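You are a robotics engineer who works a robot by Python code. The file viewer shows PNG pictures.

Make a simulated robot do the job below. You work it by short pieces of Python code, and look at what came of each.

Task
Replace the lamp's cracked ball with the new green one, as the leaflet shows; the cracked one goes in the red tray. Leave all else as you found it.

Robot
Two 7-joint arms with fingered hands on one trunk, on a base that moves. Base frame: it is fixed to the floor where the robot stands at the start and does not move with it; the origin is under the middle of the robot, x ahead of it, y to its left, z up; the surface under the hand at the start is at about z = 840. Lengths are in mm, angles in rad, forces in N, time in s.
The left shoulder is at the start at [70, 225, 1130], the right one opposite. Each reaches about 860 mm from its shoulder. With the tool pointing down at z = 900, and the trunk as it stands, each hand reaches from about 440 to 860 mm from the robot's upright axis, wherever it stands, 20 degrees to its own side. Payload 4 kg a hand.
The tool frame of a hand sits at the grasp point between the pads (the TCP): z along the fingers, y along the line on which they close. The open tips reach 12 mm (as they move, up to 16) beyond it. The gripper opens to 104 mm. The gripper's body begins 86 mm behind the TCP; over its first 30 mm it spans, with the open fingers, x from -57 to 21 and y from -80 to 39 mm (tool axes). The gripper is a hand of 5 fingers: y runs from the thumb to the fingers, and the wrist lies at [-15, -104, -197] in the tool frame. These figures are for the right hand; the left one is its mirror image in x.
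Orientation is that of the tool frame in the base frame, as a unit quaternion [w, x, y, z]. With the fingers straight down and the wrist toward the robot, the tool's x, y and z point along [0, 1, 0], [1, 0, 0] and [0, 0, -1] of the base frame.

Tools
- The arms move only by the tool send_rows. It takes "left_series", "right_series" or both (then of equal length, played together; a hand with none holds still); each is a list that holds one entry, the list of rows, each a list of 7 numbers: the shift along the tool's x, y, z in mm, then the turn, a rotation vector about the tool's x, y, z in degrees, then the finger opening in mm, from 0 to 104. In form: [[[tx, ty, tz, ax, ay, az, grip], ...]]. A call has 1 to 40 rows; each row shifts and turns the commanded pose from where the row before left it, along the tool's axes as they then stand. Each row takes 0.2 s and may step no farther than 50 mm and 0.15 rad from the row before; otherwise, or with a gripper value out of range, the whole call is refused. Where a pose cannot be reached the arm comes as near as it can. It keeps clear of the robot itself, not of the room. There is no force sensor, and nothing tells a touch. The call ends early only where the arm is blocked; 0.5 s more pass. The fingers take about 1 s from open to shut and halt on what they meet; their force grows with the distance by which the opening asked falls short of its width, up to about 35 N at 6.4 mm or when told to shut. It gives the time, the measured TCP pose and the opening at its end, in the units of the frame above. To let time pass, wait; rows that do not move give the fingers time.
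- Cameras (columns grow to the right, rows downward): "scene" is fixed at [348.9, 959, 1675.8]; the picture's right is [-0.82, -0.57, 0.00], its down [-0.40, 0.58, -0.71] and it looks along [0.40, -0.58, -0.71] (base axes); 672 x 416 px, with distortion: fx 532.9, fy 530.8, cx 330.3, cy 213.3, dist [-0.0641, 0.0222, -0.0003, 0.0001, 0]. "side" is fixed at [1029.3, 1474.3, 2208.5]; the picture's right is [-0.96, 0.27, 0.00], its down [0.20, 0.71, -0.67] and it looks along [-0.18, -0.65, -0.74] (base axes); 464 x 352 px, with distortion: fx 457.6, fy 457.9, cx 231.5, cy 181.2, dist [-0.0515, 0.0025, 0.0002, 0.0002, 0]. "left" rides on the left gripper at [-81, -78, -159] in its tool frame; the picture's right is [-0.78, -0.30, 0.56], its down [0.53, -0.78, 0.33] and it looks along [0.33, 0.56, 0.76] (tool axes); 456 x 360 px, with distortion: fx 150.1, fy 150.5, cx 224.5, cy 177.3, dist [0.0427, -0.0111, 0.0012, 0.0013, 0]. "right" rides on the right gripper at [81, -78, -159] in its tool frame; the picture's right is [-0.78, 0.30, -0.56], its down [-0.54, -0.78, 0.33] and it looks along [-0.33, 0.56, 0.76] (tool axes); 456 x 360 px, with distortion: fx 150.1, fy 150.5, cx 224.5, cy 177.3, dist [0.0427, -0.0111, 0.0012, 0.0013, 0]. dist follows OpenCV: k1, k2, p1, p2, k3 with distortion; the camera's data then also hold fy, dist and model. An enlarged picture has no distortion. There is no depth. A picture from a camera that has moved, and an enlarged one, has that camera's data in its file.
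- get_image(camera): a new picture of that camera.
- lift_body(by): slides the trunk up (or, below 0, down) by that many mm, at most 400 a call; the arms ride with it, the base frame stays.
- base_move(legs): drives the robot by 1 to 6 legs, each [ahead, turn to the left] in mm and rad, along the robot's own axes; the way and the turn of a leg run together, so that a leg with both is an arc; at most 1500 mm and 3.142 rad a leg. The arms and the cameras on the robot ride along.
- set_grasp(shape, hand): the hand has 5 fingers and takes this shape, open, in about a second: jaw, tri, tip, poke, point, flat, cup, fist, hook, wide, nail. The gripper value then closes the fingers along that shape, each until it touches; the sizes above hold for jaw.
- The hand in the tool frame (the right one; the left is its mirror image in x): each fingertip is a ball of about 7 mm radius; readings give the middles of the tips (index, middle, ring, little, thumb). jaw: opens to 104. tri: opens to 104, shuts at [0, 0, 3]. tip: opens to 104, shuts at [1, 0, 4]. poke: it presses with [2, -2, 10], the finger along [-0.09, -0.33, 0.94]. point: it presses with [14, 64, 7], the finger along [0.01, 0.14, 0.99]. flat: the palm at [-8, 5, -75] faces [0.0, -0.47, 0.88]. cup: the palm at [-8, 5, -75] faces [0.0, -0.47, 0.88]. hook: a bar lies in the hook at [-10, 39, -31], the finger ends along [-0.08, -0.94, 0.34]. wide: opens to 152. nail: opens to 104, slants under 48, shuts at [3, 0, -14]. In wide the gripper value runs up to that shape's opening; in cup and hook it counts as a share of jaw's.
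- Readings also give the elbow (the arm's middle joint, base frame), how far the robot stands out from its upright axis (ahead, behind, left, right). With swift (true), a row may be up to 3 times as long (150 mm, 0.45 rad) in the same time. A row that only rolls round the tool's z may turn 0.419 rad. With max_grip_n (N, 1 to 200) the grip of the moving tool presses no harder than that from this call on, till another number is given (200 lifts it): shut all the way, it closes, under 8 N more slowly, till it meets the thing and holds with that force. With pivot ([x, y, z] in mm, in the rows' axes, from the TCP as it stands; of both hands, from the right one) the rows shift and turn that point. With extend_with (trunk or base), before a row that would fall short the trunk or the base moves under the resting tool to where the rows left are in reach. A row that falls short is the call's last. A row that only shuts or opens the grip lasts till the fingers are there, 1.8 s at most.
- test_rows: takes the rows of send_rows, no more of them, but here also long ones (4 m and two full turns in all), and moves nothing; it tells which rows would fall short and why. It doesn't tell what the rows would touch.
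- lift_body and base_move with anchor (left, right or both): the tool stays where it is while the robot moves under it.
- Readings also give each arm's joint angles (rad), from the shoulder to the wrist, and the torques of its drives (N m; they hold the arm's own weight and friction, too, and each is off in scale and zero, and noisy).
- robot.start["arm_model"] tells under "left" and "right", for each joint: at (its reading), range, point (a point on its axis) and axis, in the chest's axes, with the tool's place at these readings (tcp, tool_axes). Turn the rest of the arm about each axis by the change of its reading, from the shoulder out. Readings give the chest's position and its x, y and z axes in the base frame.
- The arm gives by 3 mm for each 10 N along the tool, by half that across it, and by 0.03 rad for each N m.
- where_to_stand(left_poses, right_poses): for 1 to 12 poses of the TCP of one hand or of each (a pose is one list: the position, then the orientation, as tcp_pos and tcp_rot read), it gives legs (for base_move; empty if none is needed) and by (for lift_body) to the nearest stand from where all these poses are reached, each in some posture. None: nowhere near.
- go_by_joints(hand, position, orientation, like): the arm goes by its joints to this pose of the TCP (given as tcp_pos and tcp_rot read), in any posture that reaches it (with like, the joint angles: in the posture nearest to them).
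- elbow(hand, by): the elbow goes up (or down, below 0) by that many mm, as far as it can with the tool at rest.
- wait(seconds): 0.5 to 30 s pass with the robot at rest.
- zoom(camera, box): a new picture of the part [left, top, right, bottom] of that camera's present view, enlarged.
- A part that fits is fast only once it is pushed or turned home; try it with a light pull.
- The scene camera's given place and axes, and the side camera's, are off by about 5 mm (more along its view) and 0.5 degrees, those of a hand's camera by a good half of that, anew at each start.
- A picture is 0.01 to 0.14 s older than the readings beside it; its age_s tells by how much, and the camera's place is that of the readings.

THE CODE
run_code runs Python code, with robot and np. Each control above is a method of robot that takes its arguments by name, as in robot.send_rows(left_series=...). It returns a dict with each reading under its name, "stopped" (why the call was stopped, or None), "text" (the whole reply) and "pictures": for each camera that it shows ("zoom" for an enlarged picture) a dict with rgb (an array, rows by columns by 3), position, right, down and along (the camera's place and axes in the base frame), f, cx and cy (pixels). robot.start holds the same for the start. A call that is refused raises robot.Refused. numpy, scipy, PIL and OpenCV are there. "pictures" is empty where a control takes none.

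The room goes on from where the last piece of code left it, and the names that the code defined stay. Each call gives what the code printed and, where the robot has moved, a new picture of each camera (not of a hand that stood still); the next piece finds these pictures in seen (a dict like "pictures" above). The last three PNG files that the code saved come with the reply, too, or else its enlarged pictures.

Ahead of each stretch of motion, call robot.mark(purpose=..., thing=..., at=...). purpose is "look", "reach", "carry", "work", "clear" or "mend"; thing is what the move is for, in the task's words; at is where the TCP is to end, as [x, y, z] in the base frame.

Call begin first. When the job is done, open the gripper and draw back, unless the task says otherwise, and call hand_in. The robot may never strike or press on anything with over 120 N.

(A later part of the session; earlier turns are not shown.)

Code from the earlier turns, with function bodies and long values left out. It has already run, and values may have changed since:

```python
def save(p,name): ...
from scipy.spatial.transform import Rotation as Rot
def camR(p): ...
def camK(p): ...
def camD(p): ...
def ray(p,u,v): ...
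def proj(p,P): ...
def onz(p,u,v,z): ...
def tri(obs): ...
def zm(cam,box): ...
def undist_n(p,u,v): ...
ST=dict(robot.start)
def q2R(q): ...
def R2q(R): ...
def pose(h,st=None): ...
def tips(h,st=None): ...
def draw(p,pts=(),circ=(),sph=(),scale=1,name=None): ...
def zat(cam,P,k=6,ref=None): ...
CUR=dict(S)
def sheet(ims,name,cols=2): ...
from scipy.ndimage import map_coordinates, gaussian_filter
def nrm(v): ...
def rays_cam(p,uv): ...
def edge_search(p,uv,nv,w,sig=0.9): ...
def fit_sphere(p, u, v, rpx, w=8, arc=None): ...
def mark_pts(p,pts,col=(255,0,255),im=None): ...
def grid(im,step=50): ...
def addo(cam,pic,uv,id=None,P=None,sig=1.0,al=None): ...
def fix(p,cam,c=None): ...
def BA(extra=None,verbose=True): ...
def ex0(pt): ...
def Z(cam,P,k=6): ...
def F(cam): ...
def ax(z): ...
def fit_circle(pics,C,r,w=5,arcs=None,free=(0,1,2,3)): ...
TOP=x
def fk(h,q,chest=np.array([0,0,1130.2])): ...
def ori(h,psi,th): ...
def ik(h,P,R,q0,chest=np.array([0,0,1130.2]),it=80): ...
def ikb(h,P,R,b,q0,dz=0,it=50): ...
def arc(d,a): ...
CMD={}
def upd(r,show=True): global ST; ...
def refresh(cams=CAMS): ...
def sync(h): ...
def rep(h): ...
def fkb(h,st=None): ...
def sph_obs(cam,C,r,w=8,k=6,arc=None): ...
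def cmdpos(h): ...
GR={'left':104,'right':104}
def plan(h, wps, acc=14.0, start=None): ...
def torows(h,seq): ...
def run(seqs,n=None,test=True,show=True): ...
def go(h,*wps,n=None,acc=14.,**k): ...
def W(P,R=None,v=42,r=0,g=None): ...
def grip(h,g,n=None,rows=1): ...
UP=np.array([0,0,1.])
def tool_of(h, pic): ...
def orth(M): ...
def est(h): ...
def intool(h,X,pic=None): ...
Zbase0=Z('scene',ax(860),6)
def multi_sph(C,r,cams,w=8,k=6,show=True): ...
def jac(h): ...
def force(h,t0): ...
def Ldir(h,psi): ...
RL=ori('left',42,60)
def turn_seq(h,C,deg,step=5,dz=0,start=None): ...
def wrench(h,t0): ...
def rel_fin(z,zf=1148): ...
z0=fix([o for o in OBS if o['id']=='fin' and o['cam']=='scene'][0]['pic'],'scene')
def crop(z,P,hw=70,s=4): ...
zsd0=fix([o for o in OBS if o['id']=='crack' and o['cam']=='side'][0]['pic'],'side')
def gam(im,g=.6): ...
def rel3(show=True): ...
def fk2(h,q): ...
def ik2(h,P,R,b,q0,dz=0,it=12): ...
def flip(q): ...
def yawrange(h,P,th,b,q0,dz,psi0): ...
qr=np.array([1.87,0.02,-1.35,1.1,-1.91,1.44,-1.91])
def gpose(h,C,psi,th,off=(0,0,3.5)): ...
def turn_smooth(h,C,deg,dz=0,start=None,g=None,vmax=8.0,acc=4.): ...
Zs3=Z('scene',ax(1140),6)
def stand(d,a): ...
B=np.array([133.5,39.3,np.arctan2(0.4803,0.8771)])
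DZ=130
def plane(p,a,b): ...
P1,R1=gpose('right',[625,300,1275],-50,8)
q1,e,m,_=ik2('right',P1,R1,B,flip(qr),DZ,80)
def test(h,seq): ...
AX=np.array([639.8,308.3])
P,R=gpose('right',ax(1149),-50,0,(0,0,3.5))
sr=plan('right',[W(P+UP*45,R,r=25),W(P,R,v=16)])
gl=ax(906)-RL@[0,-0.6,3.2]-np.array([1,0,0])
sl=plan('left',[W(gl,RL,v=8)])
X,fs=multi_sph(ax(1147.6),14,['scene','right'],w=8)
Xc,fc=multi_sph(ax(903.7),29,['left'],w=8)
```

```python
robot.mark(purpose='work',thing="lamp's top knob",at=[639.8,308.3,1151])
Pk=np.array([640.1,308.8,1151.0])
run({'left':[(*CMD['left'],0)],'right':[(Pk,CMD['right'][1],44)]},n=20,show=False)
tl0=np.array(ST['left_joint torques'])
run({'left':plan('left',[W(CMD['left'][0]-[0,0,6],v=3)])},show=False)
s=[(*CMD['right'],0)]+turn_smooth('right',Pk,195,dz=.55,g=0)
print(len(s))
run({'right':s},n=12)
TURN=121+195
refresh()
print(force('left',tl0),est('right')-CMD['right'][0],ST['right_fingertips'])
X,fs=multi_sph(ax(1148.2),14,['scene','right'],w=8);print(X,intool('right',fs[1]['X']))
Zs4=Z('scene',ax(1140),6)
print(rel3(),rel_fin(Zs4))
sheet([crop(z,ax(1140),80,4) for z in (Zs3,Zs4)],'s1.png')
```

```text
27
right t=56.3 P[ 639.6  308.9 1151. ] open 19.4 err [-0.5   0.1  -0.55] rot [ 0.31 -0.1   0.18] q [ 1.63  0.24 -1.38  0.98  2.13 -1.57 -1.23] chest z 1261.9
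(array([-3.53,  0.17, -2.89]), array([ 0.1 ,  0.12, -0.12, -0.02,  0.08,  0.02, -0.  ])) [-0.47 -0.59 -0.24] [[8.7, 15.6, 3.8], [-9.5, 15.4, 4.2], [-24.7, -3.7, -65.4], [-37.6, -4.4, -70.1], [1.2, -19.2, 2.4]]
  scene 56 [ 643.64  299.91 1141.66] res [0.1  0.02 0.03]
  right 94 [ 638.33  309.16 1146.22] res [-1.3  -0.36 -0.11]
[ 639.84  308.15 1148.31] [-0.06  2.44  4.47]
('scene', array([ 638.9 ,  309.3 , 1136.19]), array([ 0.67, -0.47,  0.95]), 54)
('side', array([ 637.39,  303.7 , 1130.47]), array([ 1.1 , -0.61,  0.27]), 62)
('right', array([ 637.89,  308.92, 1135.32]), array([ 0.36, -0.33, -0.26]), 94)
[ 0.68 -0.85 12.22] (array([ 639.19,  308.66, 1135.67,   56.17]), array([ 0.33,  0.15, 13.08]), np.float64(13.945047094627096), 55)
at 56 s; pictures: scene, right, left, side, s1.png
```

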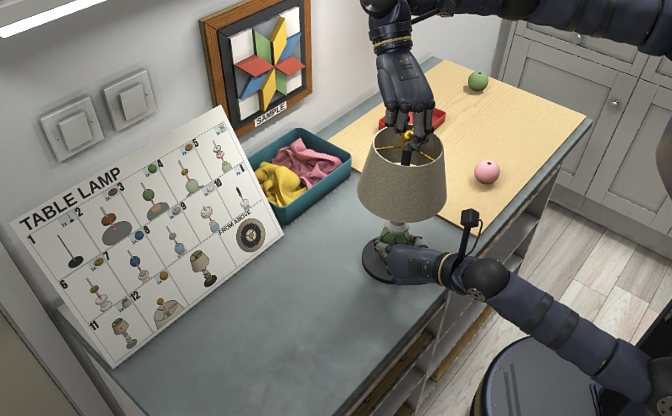

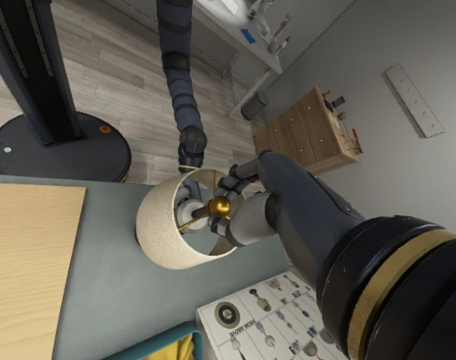

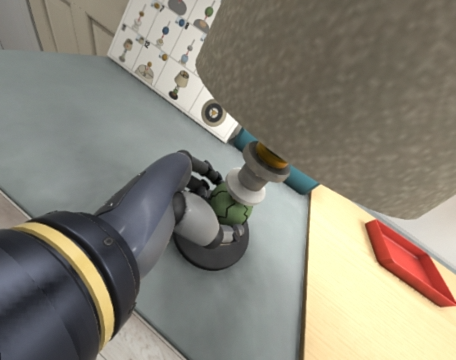

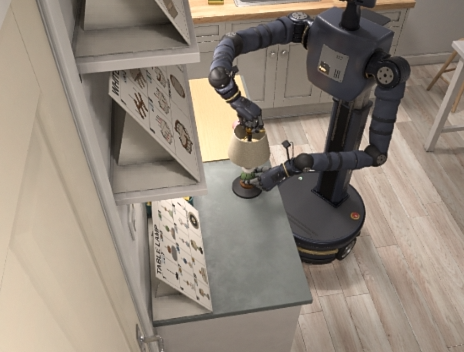

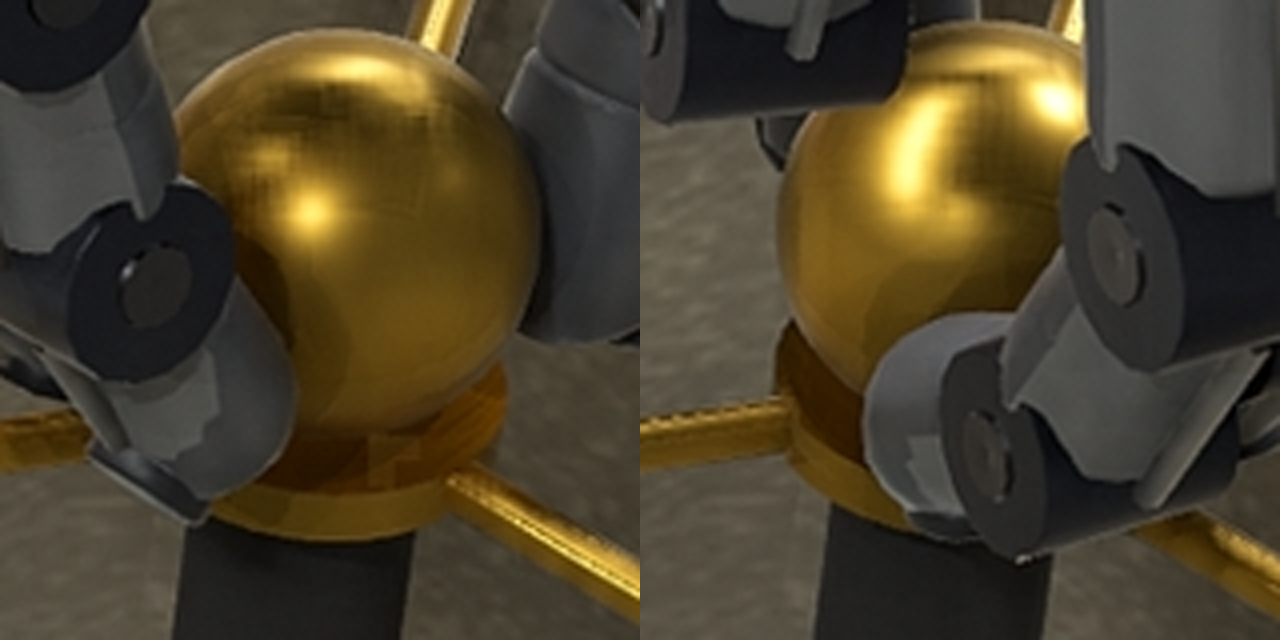

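```python
def roll_back(h,deg,P,g,start=None):
    # first row carries the small shift, the rest are pure rolls
    P0,R=start or CMD[h];sg=np.sign(deg);A=abs(deg)-7;n=2
    while True:
        w=np.minimum(np.minimum((np.arange(n)+2)*7,(n-np.arange(n))*7),22)
        if w.sum()>=A:break
        n+=1
    an=np.r_[7,7+np.cumsum(w)/w.sum()*A]*sg
    return [(np.array(P,float),Rot.from_euler('z',a,degrees=True).as_matrix()@R,g) for a in an]
def fin_height(pred):
    CUR['scene']=robot.get_image(camera='scene')['pictures']['scene']
    z=Z('scene',ax(1140),6);x,rel,r,n=rel_fin(z,1135.67+pred);return rel[2],r,n,x,z
HREL=13.08;HIST=[]
def unscrew(k,bias=2.0):
    global HREL,TURN
    for i in range(k):
        P=np.array([640.1,308.8,1151.0+(HREL-12.5)])
        s=[(*CMD['right'],44)]+roll_back('right',-195,P,44);s+=[(*s[-1][:2],0)]
        s+=turn_smooth('right',P,195,dz=.55+bias,g=0,start=s[-1][:2],vmax=8.3)
        run({'right':s},show=False);TURN+=195
        h,r,n,x,z=fin_height(HREL+.55);print('rows',len(s),'turn',TURN,'rel %.2f (+%.2f) r %.2f n %d'%(h,h-HREL,r,n),x[:2],'err',(pose('right')[0]+fkb('right')[0])/2-CMD['right'][0],ST['right_opening'])
        HIST.append(crop(z,ax(1142),80,3));d=h-HREL;HREL=h
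        if not .2<d<1.0: print('deviates');break
unscrew(3)
sheet(HIST[-3:],'s1.png',3)
```

```text
rows 39 turn 511 rel 14.11 (+1.03) r 13.91 n 60 [639.95 308.05] err [-0.34 -1.01 -1.33] 17.0
deviates
at 67 s; pictures: scene, side, s1.png
```

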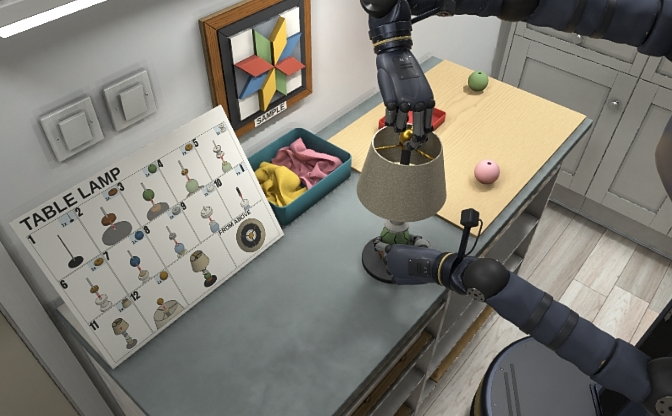

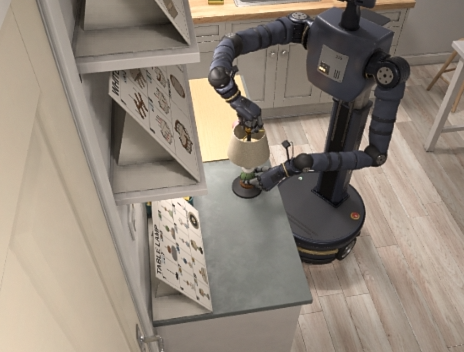

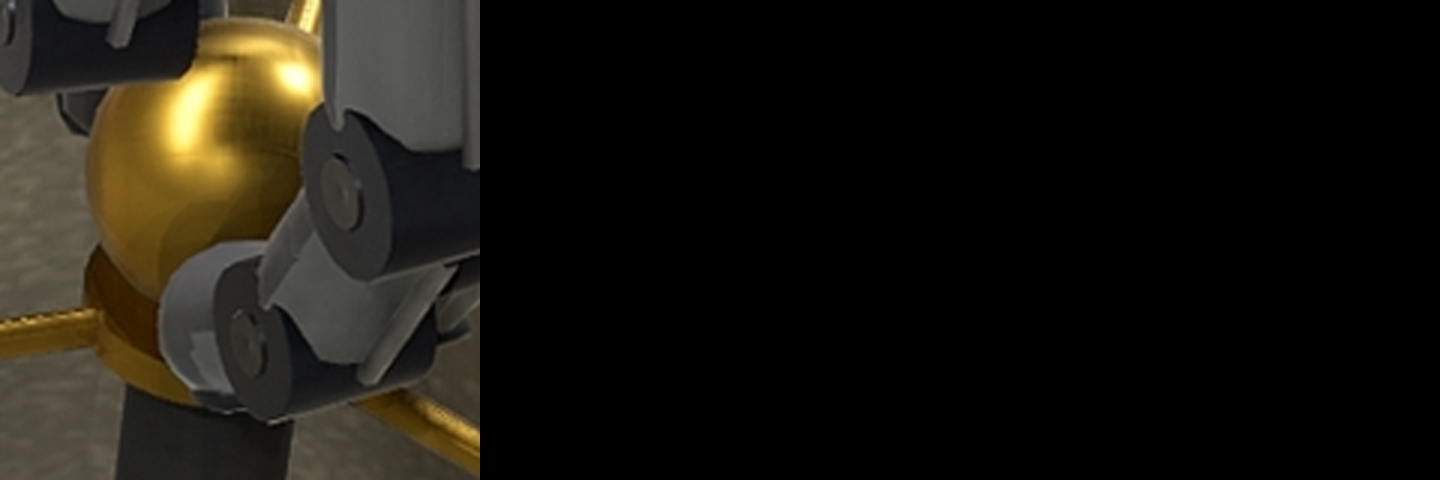

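```python
t0=np.array(ST['right_joint torques'])
go('right',W(CMD['right'][0]+[0,0,3],v=2))
h,r,n,x,z=fin_height(HREL+1.5);print(h,r,n,x,force('right',t0),ST['right_fingertips'])
sheet([HIST[-1],crop(z,ax(1142),80,3)],'s1.png',2)
```

```text
right t=67.7 P[ 639.4  308.3 1153.3] open 17.4 err [-0.7  -0.5  -3.83] rot [0.05 0.15 0.03] q [ 1.63  0.24 -1.36  0.97  2.11 -1.58 -1.22] chest z 1262.1
14.777858042049047 13.959004525516955 54 [ 640.26  308.87 1135.67   56.09] (array([0.14, 0.03, 4.35]), array([-0.39,  0.14,  0.6 , -0.04,  0.01, -0.02,  0.05])) [[8.3, 14.2, 4.6], [-8.6, 16.3, 5.2], [-25.7, -4.4, -66.1], [-37.6, -4.4, -70.1], [-0.9, -19.5, 2.5]]
at 68 s; pictures: scene, side, s1.png
```

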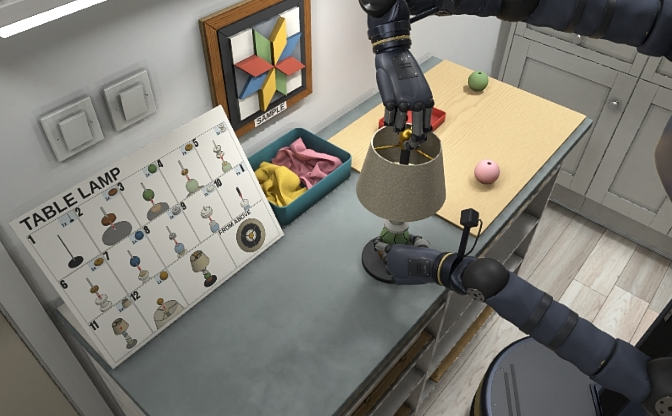

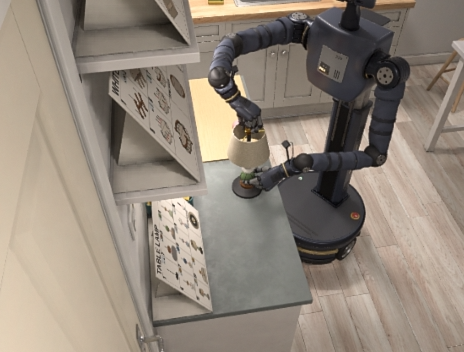

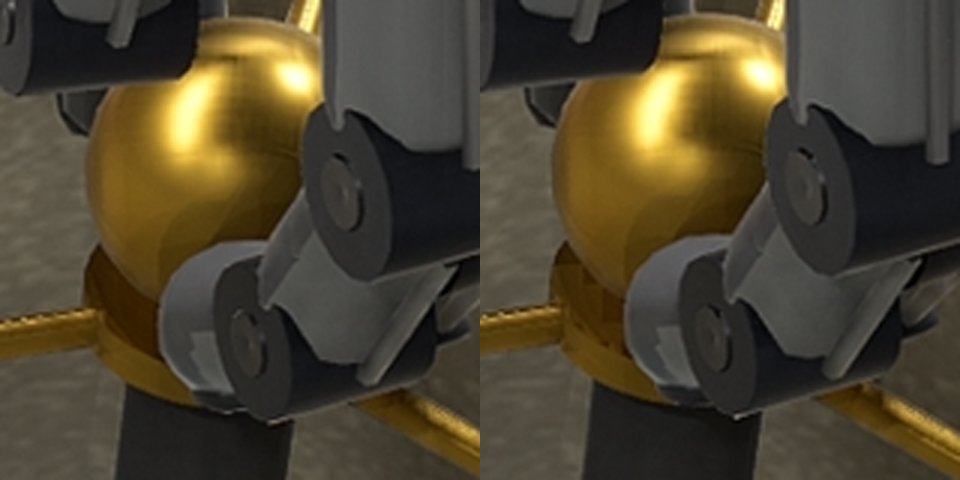

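```python
def fin_abs(zp):
    CUR['scene']=robot.get_image(camera='scene')['pictures']['scene']
    f=sph_obs('scene',ax(zp),14,w=10);o,d=f['o'],f['dw'];t=((AX-o[:2])@d[:2])/(d[:2]@d[:2]);P=o+t*d
    return P,f
def errv(h): return (pose(h)[0]+fkb(h)[0])/2-CMD[h][0]
print(fin_abs(1148.7)[0])
def unscrew(k,bias=3.5):
    global TURN
    for i in range(k):
        zk=1147.3+TURN/360
        P=np.array([640.2,308.8,zk+3.0])
        s=[(*CMD['right'],44)]+roll_back('right',-195,P,44);s+=[(*s[-1][:2],0)]
        t=turn_smooth('right',P,195,dz=.55,g=0,start=s[-1][:2],vmax=8.3)
        s+=[(p+UP*bias*min(1,max(0,(j-12)/(len(t)-14))),r,g) for j,(p,r,g) in enumerate(t)]
        run({'right':s},show=False);TURN+=195;zk=1147.3+TURN/360
        X,f=fin_abs(zk+1);e=errv('right');print('turn',TURN,'pred %.2f'%zk,X,f['n'],'err',e,ST['right_opening'])
        HIST.append(crop(f['z'],ax(1144),80,3))
        if X[2]-zk>1.8 or e[2]>-1.5 or X[2]-zk<-1: print('deviates');break
    return i+1
n=unscrew(3)
sheet(HIST[-n:],'s1.png',3)
```

```text
[ 642.28  309.42 1150.35]
turn 706 pred 1149.26 [ 641.61  309.12 1149.97] 58 err [-0.76 -1.1  -3.59] 16.6
turn 901 pred 1149.80 [ 642.25  309.41 1150.54] 65 err [ 0.44 -2.11 -3.32] 15.9
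turn 1096 pred 1150.34 [ 641.81  309.21 1150.56] 42 err [-0.59 -1.03 -6.36] 17.6
at 99 s; pictures: scene, side, s1.png
```

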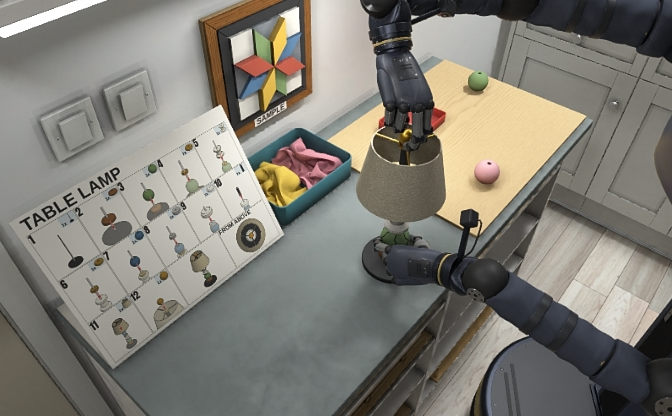

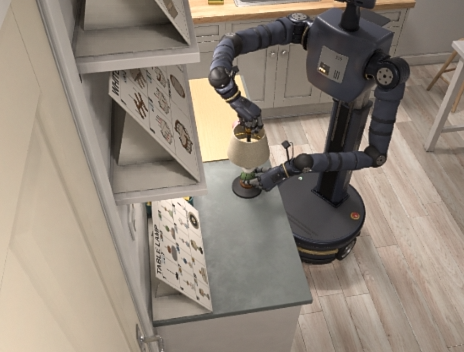

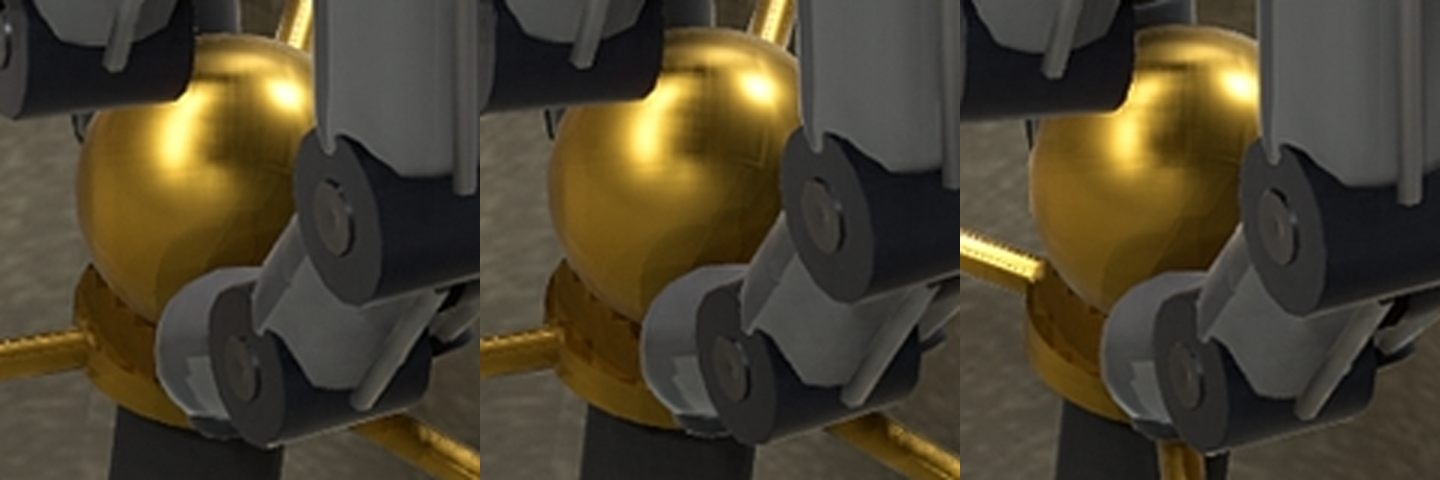

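```python
refresh()
rep('right');rep('left');print(cmdpos('right'),CMD['right'][0],est('right'),ST['right_fingertips'],ST['right_joint torques'],force('left',tl0))
X,fs=multi_sph(ax(1150.3),14,['scene','right'],w=8);print(X,intool('right',fs[1]['X']))
x,e=fit_circle([Z('scene',ax(1125),5),Z('side',ax(1100),6)],np.r_[AX,1135.7],TOP[3],w=8);print(x,e)
sheet([gam(Z('scene',ax(1145),6)['rgb']),gam(Z('right',ax(1145),4)['rgb']),gam(Z('side',ax(1140),6)['rgb']),gam(Z('left',ax(930),3)['rgb'])],'s1.png')
```

```text
right t=98.7 P[ 639.3  307.9 1151.4] open 17.6 err [-0.9  -0.9  -5.45] rot [-0.15  0.05 -0.23] q [ 1.64  0.24 -1.38  0.98  2.13 -1.57 -1.22] chest z 1257.1
left t=98.7 P[637.4 311.7 902.9] open 47.2 err [0.01 0.94 1.3 ] rot [-0.26  0.03  0.32] q [ 0.22  0.24 -0.5   1.68  0.47 -0.61  1.08] chest z 1257.1
[ 640.23  309.44 1153.92] [ 640.2   308.8  1156.85] [ 640.07  307.66 1150.48] [[8.6, 13.7, 4.0], [-9.9, 15.9, 3.6], [-24.6, -5.0, -64.7], [-36.3, -5.5, -71.7], [0.6, -18.5, 3.4]] [25.62, -0.47, 9.8, -0.83, 0.97, 0.98, -0.23] (array([-4.45, -0.37, -2.19]), array([ 0.13,  0.23, -0.25, -0.03,  0.04,  0.21, -0.01]))
  scene 41 [ 635.78  321.33 1160.15] res [0.05 0.01 0.02]
  right 84 [ 640.06  310.75 1149.37] res [-0.62 -0.32 -0.17]
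[ 640.82  310.02 1151.03] [-2.17  2.67  1.06]
[ 641.68  309.72 1136.12   56.05] 0.32158864452617786
at 99 s; pictures: scene, side, s1.png
```

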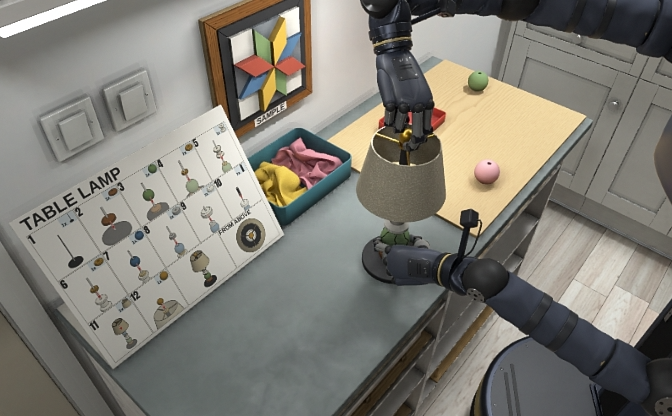

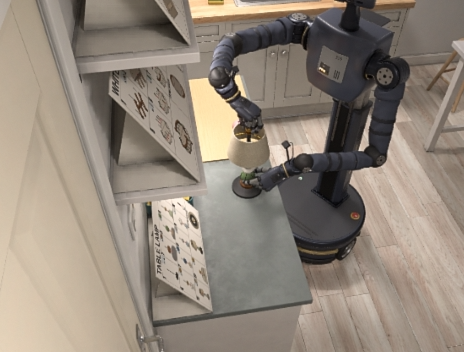

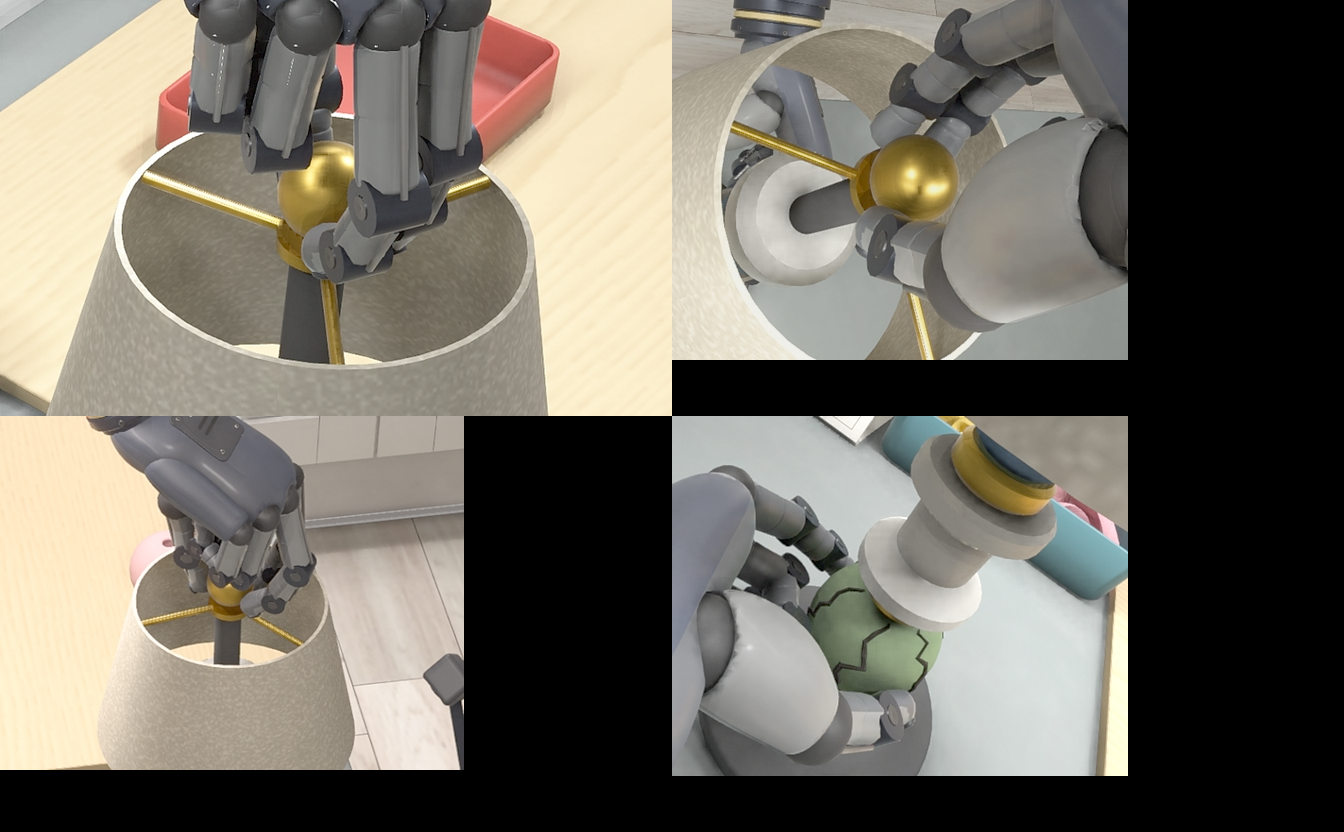

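```python
def resync(h,tol=.8):
    c=cmdpos(h);d=c-CMD[h][0]
    if np.linalg.norm(d)>tol: print('  resync',h,d);CMD[h]=(c,CMD[h][1])
resync('left');resync('right')
AX=np.array([640.8,309.4])
def unscrew(k,bias=3.0):
    global TURN
    for i in range(k):
        resync('right')
        zk=1147.3+TURN/360*1.05
        P=np.array([AX[0]+.3,AX[1]+.6,zk+3.3])
        s=[(*CMD['right'],44)]+roll_back('right',-195,P,44);s+=[(*s[-1][:2],0)]
        t=turn_smooth('right',P,195,dz=.55,g=0,start=s[-1][:2],vmax=8.3)
        s+=[(p+UP*bias*min(1,max(0,(j-12)/(len(t)-14))),r,g) for j,(p,r,g) in enumerate(t)]
        run({'right':s},show=False);TURN+=195;zk=1147.3+TURN/360*1.05
        resync('right')
        X,f=fin_abs(zk+1);e=errv('right');print('turn',TURN,'pred %.2f'%zk,X,f['n'],'err',e,ST['right_opening'],'chest',ST['chest position'][2],ST['right_joint torques'])
        HIST.append(crop(f['z'],ax(1146),80,3))
        if X[2]-zk>1.8 or e[2]>-1.3 or X[2]-zk<-1.2: print('deviates');break
    return i+1
n=unscrew(2)
sheet(HIST[-n-1:],'s1.png',3)
```

```text
resync right [ 0.03  0.64 -2.93]
  resync right [-0.05 -0.82 -0.11]
turn 1291 pred 1151.07 [ 643.02  310.41 1151.16] 62 err [-0.08 -1.59 -3.54] 17.6 chest 1257.3 [24.45, -1.08, 8.14, -1.78, 0.31, 0.91, -0.32]
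turn 1486 pred 1151.63 [ 644.42  311.05 1151.03] 62 err [-0.61 -1.63 -0.47] 21.4 chest 1261.8 [22.99, -1.06, 7.98, -0.75, 0.39, 1.38, -0.29]
deviates
at 120 s; pictures: scene, right, side, s1.png
```

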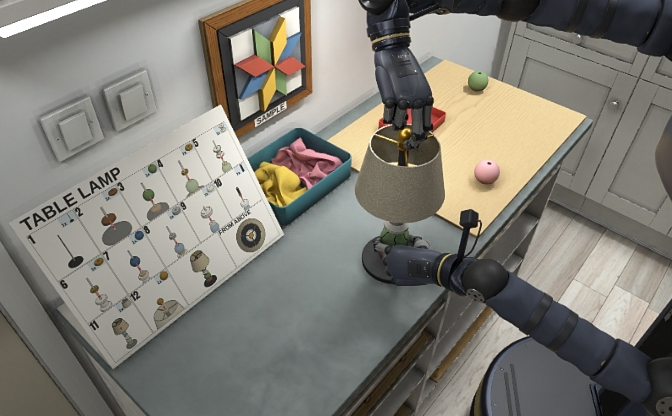

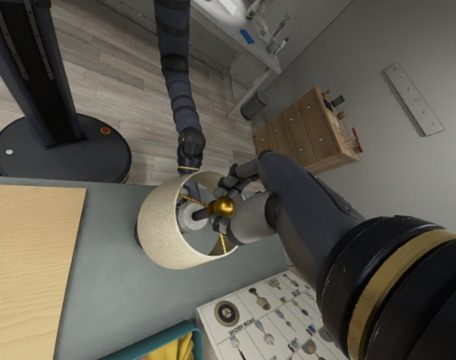

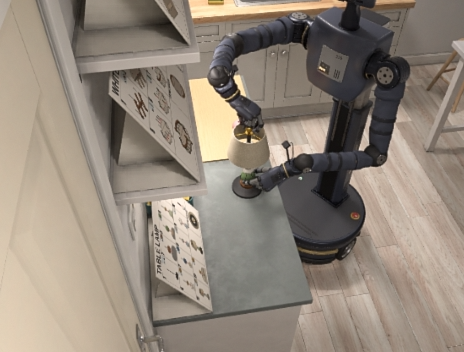

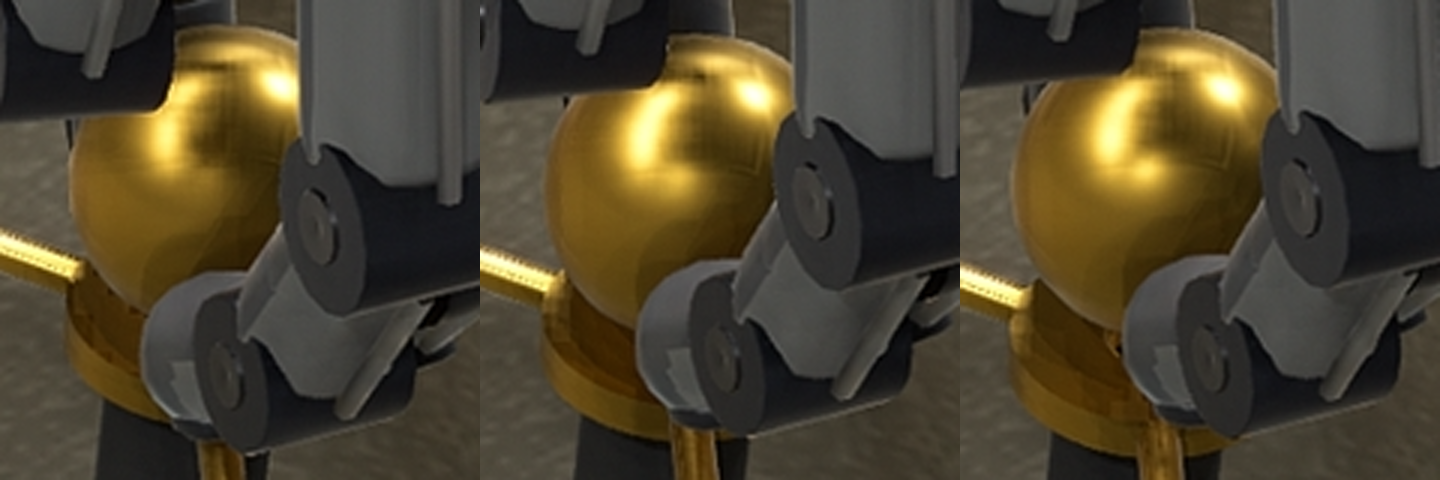

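```python
refresh()
X,fs=multi_sph(ax(1153)+[2,2,0],14,['scene','right'],w=10);print(X,intool('right',fs[1]['X']),est('right'))
x,e=fit_circle([Z('scene',ax(1125),5),Z('side',ax(1100),6)],np.r_[AX+[2,3],1135.7],TOP[3],w=10);print(x,e)
xb,e=fit_circle([Z('scene',ax(850),6),Z('side',ax(850),6)],np.r_[AX,838],61.5,w=8,arcs=(-100,20));print('base',xb,e)
xb0,e=fit_circle([Zbase0,zsd0],np.r_[637.8,310.5,838],61.5,w=8,arcs=(-100,20));print('base0',xb0,e)
print(force('left',tl0),errv('left'),ST['right_fingertips'])
sheet([gam(Z('scene',ax(1145),6)['rgb']),gam(Z('right',ax(1145),5)['rgb']),gam(Z('side',ax(1140),6)['rgb']),gam(Z('scene',ax(860),6)['rgb'])],'s1.png')
```

```text
scene 65 [ 639.79  319.96 1159.3 ] res [0.16 0.04 0.04]
  right 88 [ 639.56  315.85 1153.17] res [-2.04 -0.74 -0.33]
[ 641.8   315.18 1155.45] [-4.68  4.45  3.43] [ 640.5   308.74 1157.16]
[ 642.8   313.5  1136.48   56.15] 0.5089945557151255
base [640.03 307.87 837.15  62.15] 0.1501239530249733
base0 [637.57 310.58 837.86  62.63] 0.1335189271932169
(array([-4.3 , -1.37, -2.42]), array([ 0.19,  0.29, -0.33, -0.02,  0.  ,  0.17, -0.01])) [-0.75  0.43  1.57] [[9.1, 14.8, 2.1], [-9.0, 20.6, 4.0], [-24.9, -4.4, -66.1], [-37.0, -4.4, -70.9], [-1.2, -16.0, 1.7]]
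at 120 s; pictures: s1.png
```

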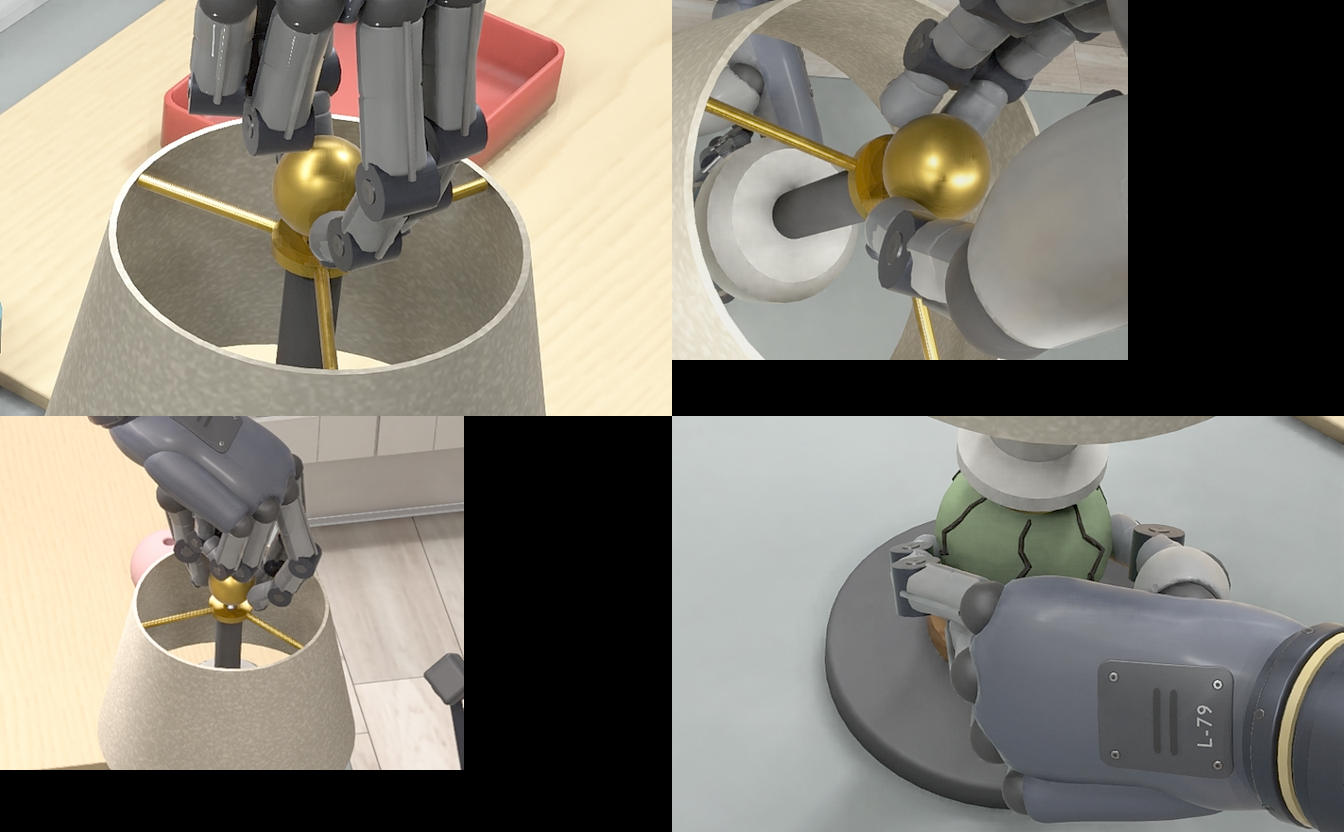

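```python
resync('right');P=CMD['right'][0]
robot.mark(purpose='carry',thing="lamp's top knob",at=[700,-120,863])
go('right',W(P+[-1.5,-5.5,.3],v=2.5,r=2),W(P+[-1.5,-5.5,10],v=4,r=4),W(P+[-1.5,-5.5,40],v=15))
refresh()
print(ST['right_fingertips'],errv('right'))
c=pose('right')[0]+CMD['right'][1]@[-3,2,3.5]
X,fs=multi_sph(c,14,['scene','side','right'],w=12);print(X,intool('right',fs[2]['X']),est('right'))
sheet([Z('scene',ax(1160),6)['rgb'],gam(Z('right',ax(1165),4)['rgb']),crop(Z('side',ax(1140),6),ax(1140),50,4),crop(Z('scene',ax(1140),6),ax(1140),70,3)],'s1.png')
```

```text
right t=121.5 P[ 639.8  306.7 1197.1] open 21.1 err [ 0.2   2.2  -0.82] rot [ 0.2   0.11 -0.23] q [ 1.72  0.22 -1.36  0.91  2.17 -1.64 -1.2 ] chest z 1258.4
[[9.0, 15.6, 3.8], [-9.0, 20.6, 4.0], [-24.9, -4.4, -66.1], [-37.0, -4.4, -70.9], [-1.2, -16.0, 1.7]] [ 0.2   1.97 -0.33]
  scene 75 [ 642.64  309.34 1194.71] res [-0.01 -0.07  0.09]
  side 77 [ 639.38  304.05 1189.27] res [ 0.43  0.09 -0.27]
  right 95 [ 639.36  313.62 1194.83] res [-2.    0.33  0.44]
[ 641.56  311.82 1196.4 ] [-5.32  4.92  3.23] [ 639.98  306.45 1197.74]
at 122 s; pictures: scene, right, side, s1.png
```

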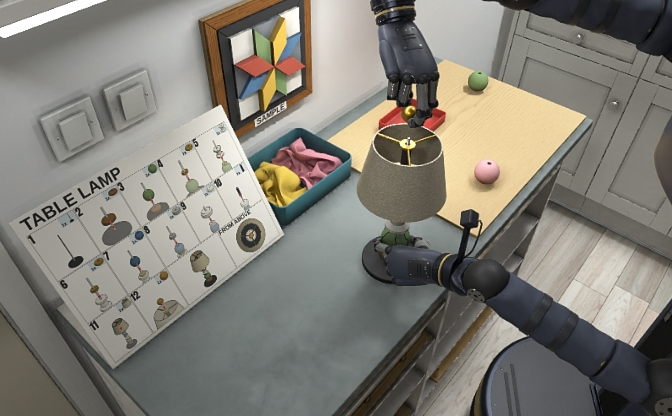

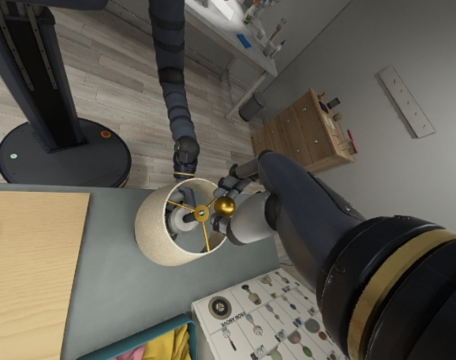

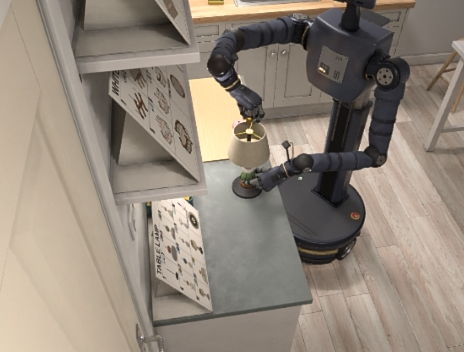

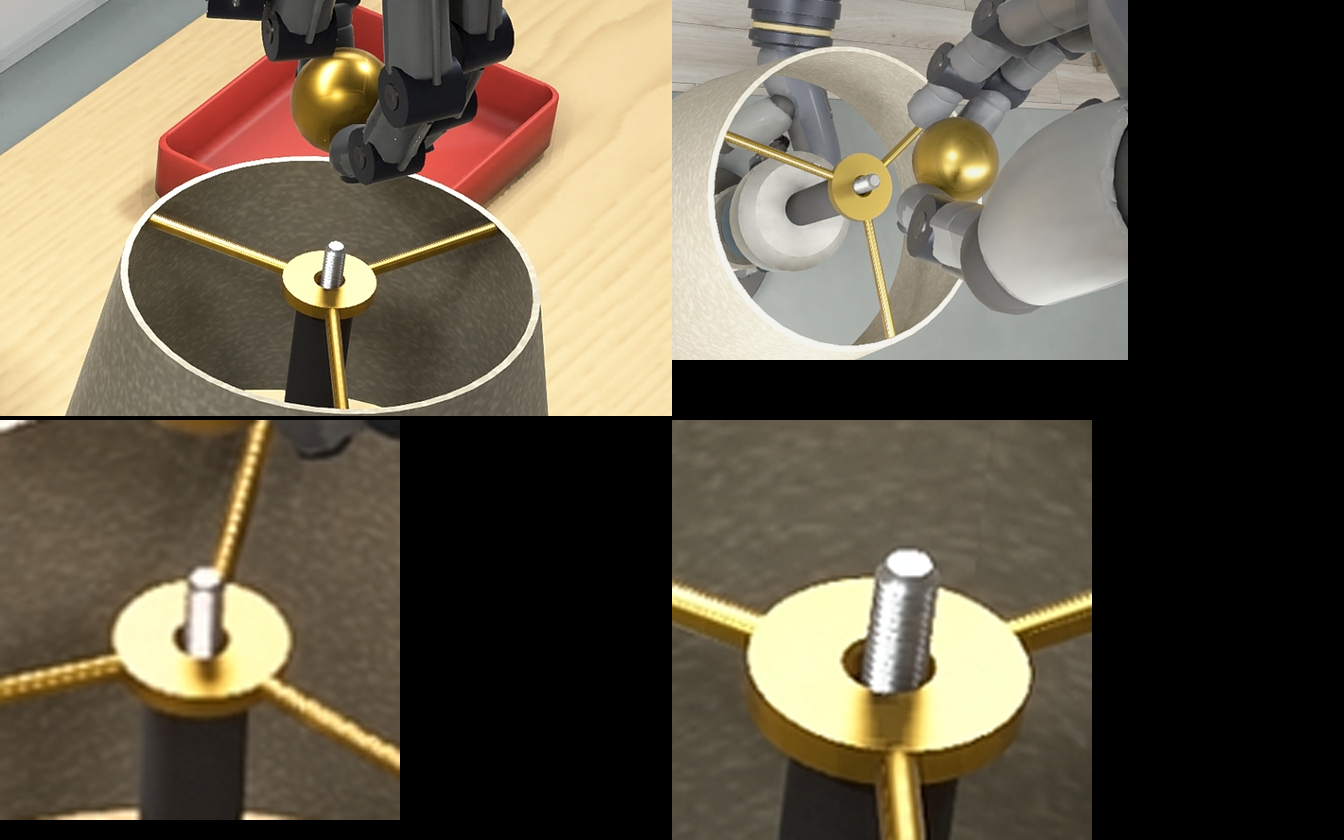

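```python
KEEP=[('knob1',fs)]
resync('right')
TB=845.6;TC=837.6
Rk=ori('right',15,0);Pf=np.array([700,-120,TB+13.4])
wp=[W([650,170,1200],ori('right',95,0),r=80),W([700,-120,935],Rk,r=50),W([700,-120,872],Rk,v=25)]
s=plan('right',wp);print(len(s),test('right',s))
run({'right':s})
refresh()
c=pose('right')[0]+CMD['right'][1]@[-4.5,3,3]
X,fs=multi_sph(c,14,['scene','side','right'],w=12);print(X,intool('right',fs[2]['X']),est('right'));KEEP.append(('knob2',fs))
sheet([f['im'] for f in fs],'s1.png',3)
```

```text
22 every row is in reach
right t=126.5 P[ 699.5 -121.3  870.1] open 21.1 err [-0.5 -1.3 -1.9] rot [ 0.    0.   -0.05] q [ 1.19  1.51 -1.86  2.09  0.38 -0.76  1.46] chest z 1258.4
  scene 86 [ 706.37 -136.25  859.93] res [-0.2  -0.41  0.47]
  side 83 [ 696.05 -160.8   835.75] res [ 0.48  0.76 -1.01]
  right 73 [ 704.83 -124.41  864.12] res [ 0.06  1.65 -0.6 ]
[ 703.02 -124.96  867.55] [-6.2   5.98  4.81] [ 698.47 -120.33  869.9 ]
at 127 s; pictures: scene, right, side
```

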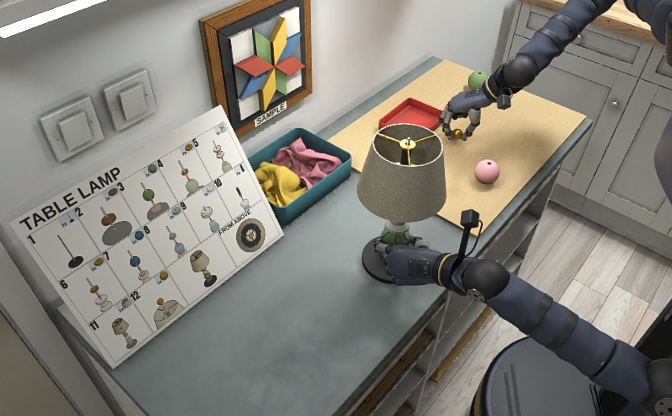

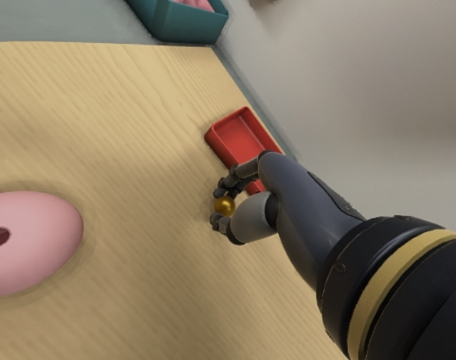

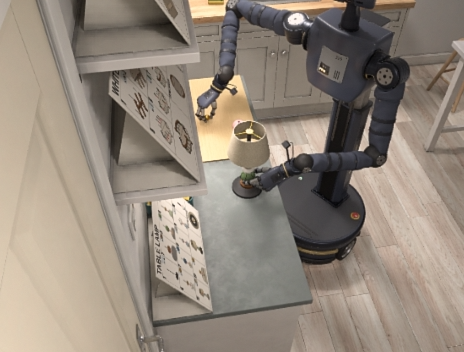

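```python
resync('right');t0=np.array(ST['right_joint torques'])
go('right',W(CMD['right'][0]-[0,0,9],v=3))
print(force('right',t0),errv('right'))
refresh(['scene','side','right'])
X,fs=multi_sph(X-[0,0,8.5],14,['scene','side','right'],w=10);print(X)
sheet([f['im'] for f in fs],'s1.png',3)
```

```text
resync right [-1.89  0.31 -0.1 ]
right t=127.6 P[ 698.9 -121.1  860.4] open 21.1 err [ 0.79 -1.41 -2.5 ] rot [0.   0.   0.11] q [ 1.17  1.49 -1.89  2.06  0.34 -0.74  1.5 ] chest z 1263.4
(array([-1.41, -1.52,  1.73]), array([ 0.03,  0.06, -0.04, -0.04,  0.04,  0.2 ,  0.08])) [ 0.5  -0.94 -1.43]
  scene 94 [ 714.97 -161.19  833.1 ] res [-0.22 -0.44  0.49]
  side 81 [ 695.03 -167.63  821.38] res [ 0.41  0.93 -1.2 ]
  right 77 [ 705.55 -124.71  857.18] res [ 0.67  1.15 -0.03]
[ 703.47 -124.97  859.47]
at 128 s; pictures: scene, right, side
```

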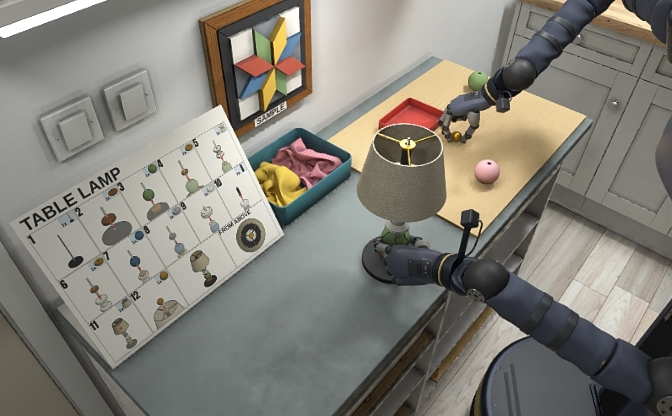

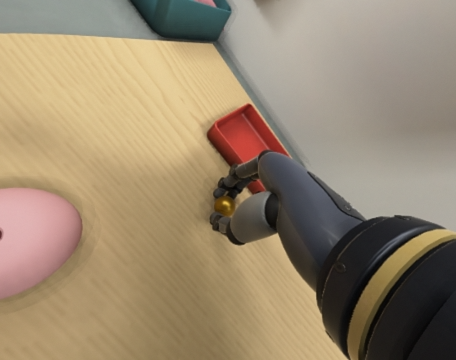

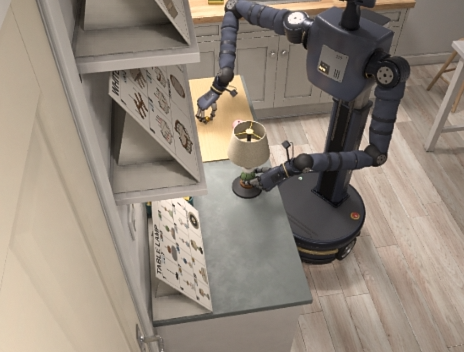

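```python
resync('right');t0=np.array(ST['right_joint torques'])
go('right',W(CMD['right'][0]-[0,0,1.8],v=2))
print(force('right',t0),errv('right'))
robot.mark(purpose='clear',thing="lamp's top knob",at=list(CMD['right'][0]+[0,0,45]))
s=[(*CMD['right'],46)]+plan('right',[W(CMD['right'][0]+[0,0,45],v=20,g=46)])
run({'right':s})
refresh(['scene','side','right'])
X,fs=multi_sph(np.r_[X[:2],859],14,['scene','side','right'],w=10);print(X);KEEP.append(('knob3',fs))
sheet([f['im'] for f in fs],'s3.png',3)
```

```text
right t=128.0 P[ 698.7 -120.2  861.3] open 21.0 err [ 0.59 -0.51  0.2 ] rot [ 0.    0.   -0.05] q [ 1.17  1.49 -1.89  2.06  0.33 -0.74  1.51] chest z 1263.4
(array([-0.66, -0.44, -1.02]), array([-0.02,  0.03, -0.01, -0.  , -0.08,  0.09, -0.01])) [-0.24 -0.77  0.51]
right t=130.3 P[ 698.1 -119.3  906.2] open 45.7 err [-0.01  0.39  0.1 ] rot [0.   0.   0.11] q [ 1.23  1.56 -1.81  2.15  0.5  -0.81  1.35] chest z 1263.4
  scene 117 [ 705.57 -135.04  851.89] res [-0.26 -0.42  0.45]
  side 119 [ 698.56 -149.24  836.43] res [ 0.5   0.82 -1.09]
  right 108 [ 705.55 -125.64  854.09] res [ 0.71  1.42 -0.09]
[ 702.98 -125.87  858.01]
at 130 s; pictures: scene, right, side
```

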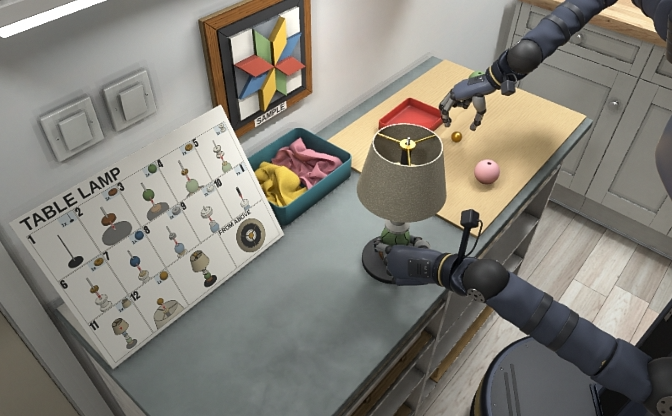

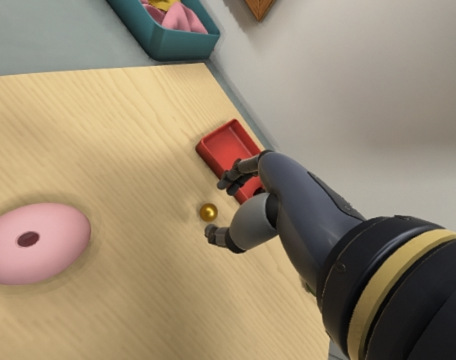

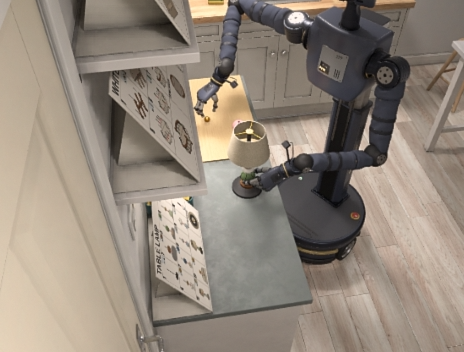

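```python
KNOB=X.copy()
zs=Z('scene',ax(1135),6);zd=Z('side',ax(1135),6)
hub,e=fit_circle([zs,zd],np.r_[AX,1133.5],13,w=6);print('hub top',hub,e)
def blob(z,P,hw=8,thr=235):
    u,v=proj(z,P);u0,v0=int(u),int(v);im=z['rgb'][v0-hw:v0+hw+1,u0-hw:u0+hw+1].astype(float).min(2)
    m=im>thr;ys,xs=np.nonzero(m);return xs.mean()+u0-hw,ys.mean()+v0-hw,m.sum()
def spokes(z,C):
    a=np.radians(np.arange(0,360,.5));sc_=0
    for r in np.arange(20,50,2.):
        uv=proj(z,C+np.c_[r*np.cos(a),r*np.sin(a),0*a]);im=z['rgb'].astype(float)
        sc_=sc_+map_coordinates(im[...,0]-im[...,2],[uv[:,1],uv[:,0]],order=1)
    t=gaussian_filter(sc_.reshape(3,240).sum(0),2,mode='wrap');return np.argmax(t)*.5
print('spoke',spokes(zs,hub[:3]-[0,0,2.5]),spokes(zd,hub[:3]-[0,0,2.5]),'start',spokes(z0,np.array([637.8,310.4,1131])))
sheet([crop(zs,ax(1140),70,4),crop(zd,ax(1140),35,8)],'s1.png');print([np.round(proj(z,ax(1140))) for z in (zs,zd)])
def tst(h,*wps): return test(h,[(np.array(p,float),R,GR[h]) for p,R in wps])
resync('right')
for P,th,pss in (([640,-270,950],0,(-40,-10,20)),([830,60,900],0,(0,30)),([720,-20,855],28,(-20,10)),([775,205,860],30,(0,20)),([700,95,870],30,(-10,15)),([830,-125,880],35,(-20,10)),([760,-387,877],30,(-50,-25,0))):
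    for ps in pss: print(P,ps,tst('right',(ax(1200),ori('right',20,th)),(np.array(P)+[0,0,120],ori('right',ps,th)),(P,ori('right',ps,th)))[:200])
```

```text
hub top [ 640.16  308.41 1135.85   13.06] 0.2507511668269713
spoke 3.0 3.0 start 25.0
[array([337., 194.]), array([232., 171.])]
[640, -270, 950] -40 every row is in reach
[640, -270, 950] -10 every row is in reach
[640, -270, 950] 20 every row is in reach
[830, 60, 900] 0 every row is in reach
[830, 60, 900] 30 every row is in reach
[720, -20, 855] -20 every row is in reach
[720, -20, 855] 10 every row is in reach
[775, 205, 860] 0 every row is in reach
[775, 205, 860] 20 every row is in reach
[700, 95, 870] -10 every row is in reach
[700, 95, 870] 15 every row is in reach
[830, -125, 880] -20 every row is in reach
[830, -125, 880] 10 every row is in reach
[760, -387, 877] -50 every row is in reach
[760, -387, 877] -25 every row is in reach
[760, -387, 877] 0 every row is in reach
at 130 s; pictures: scene, side, s1.png
```

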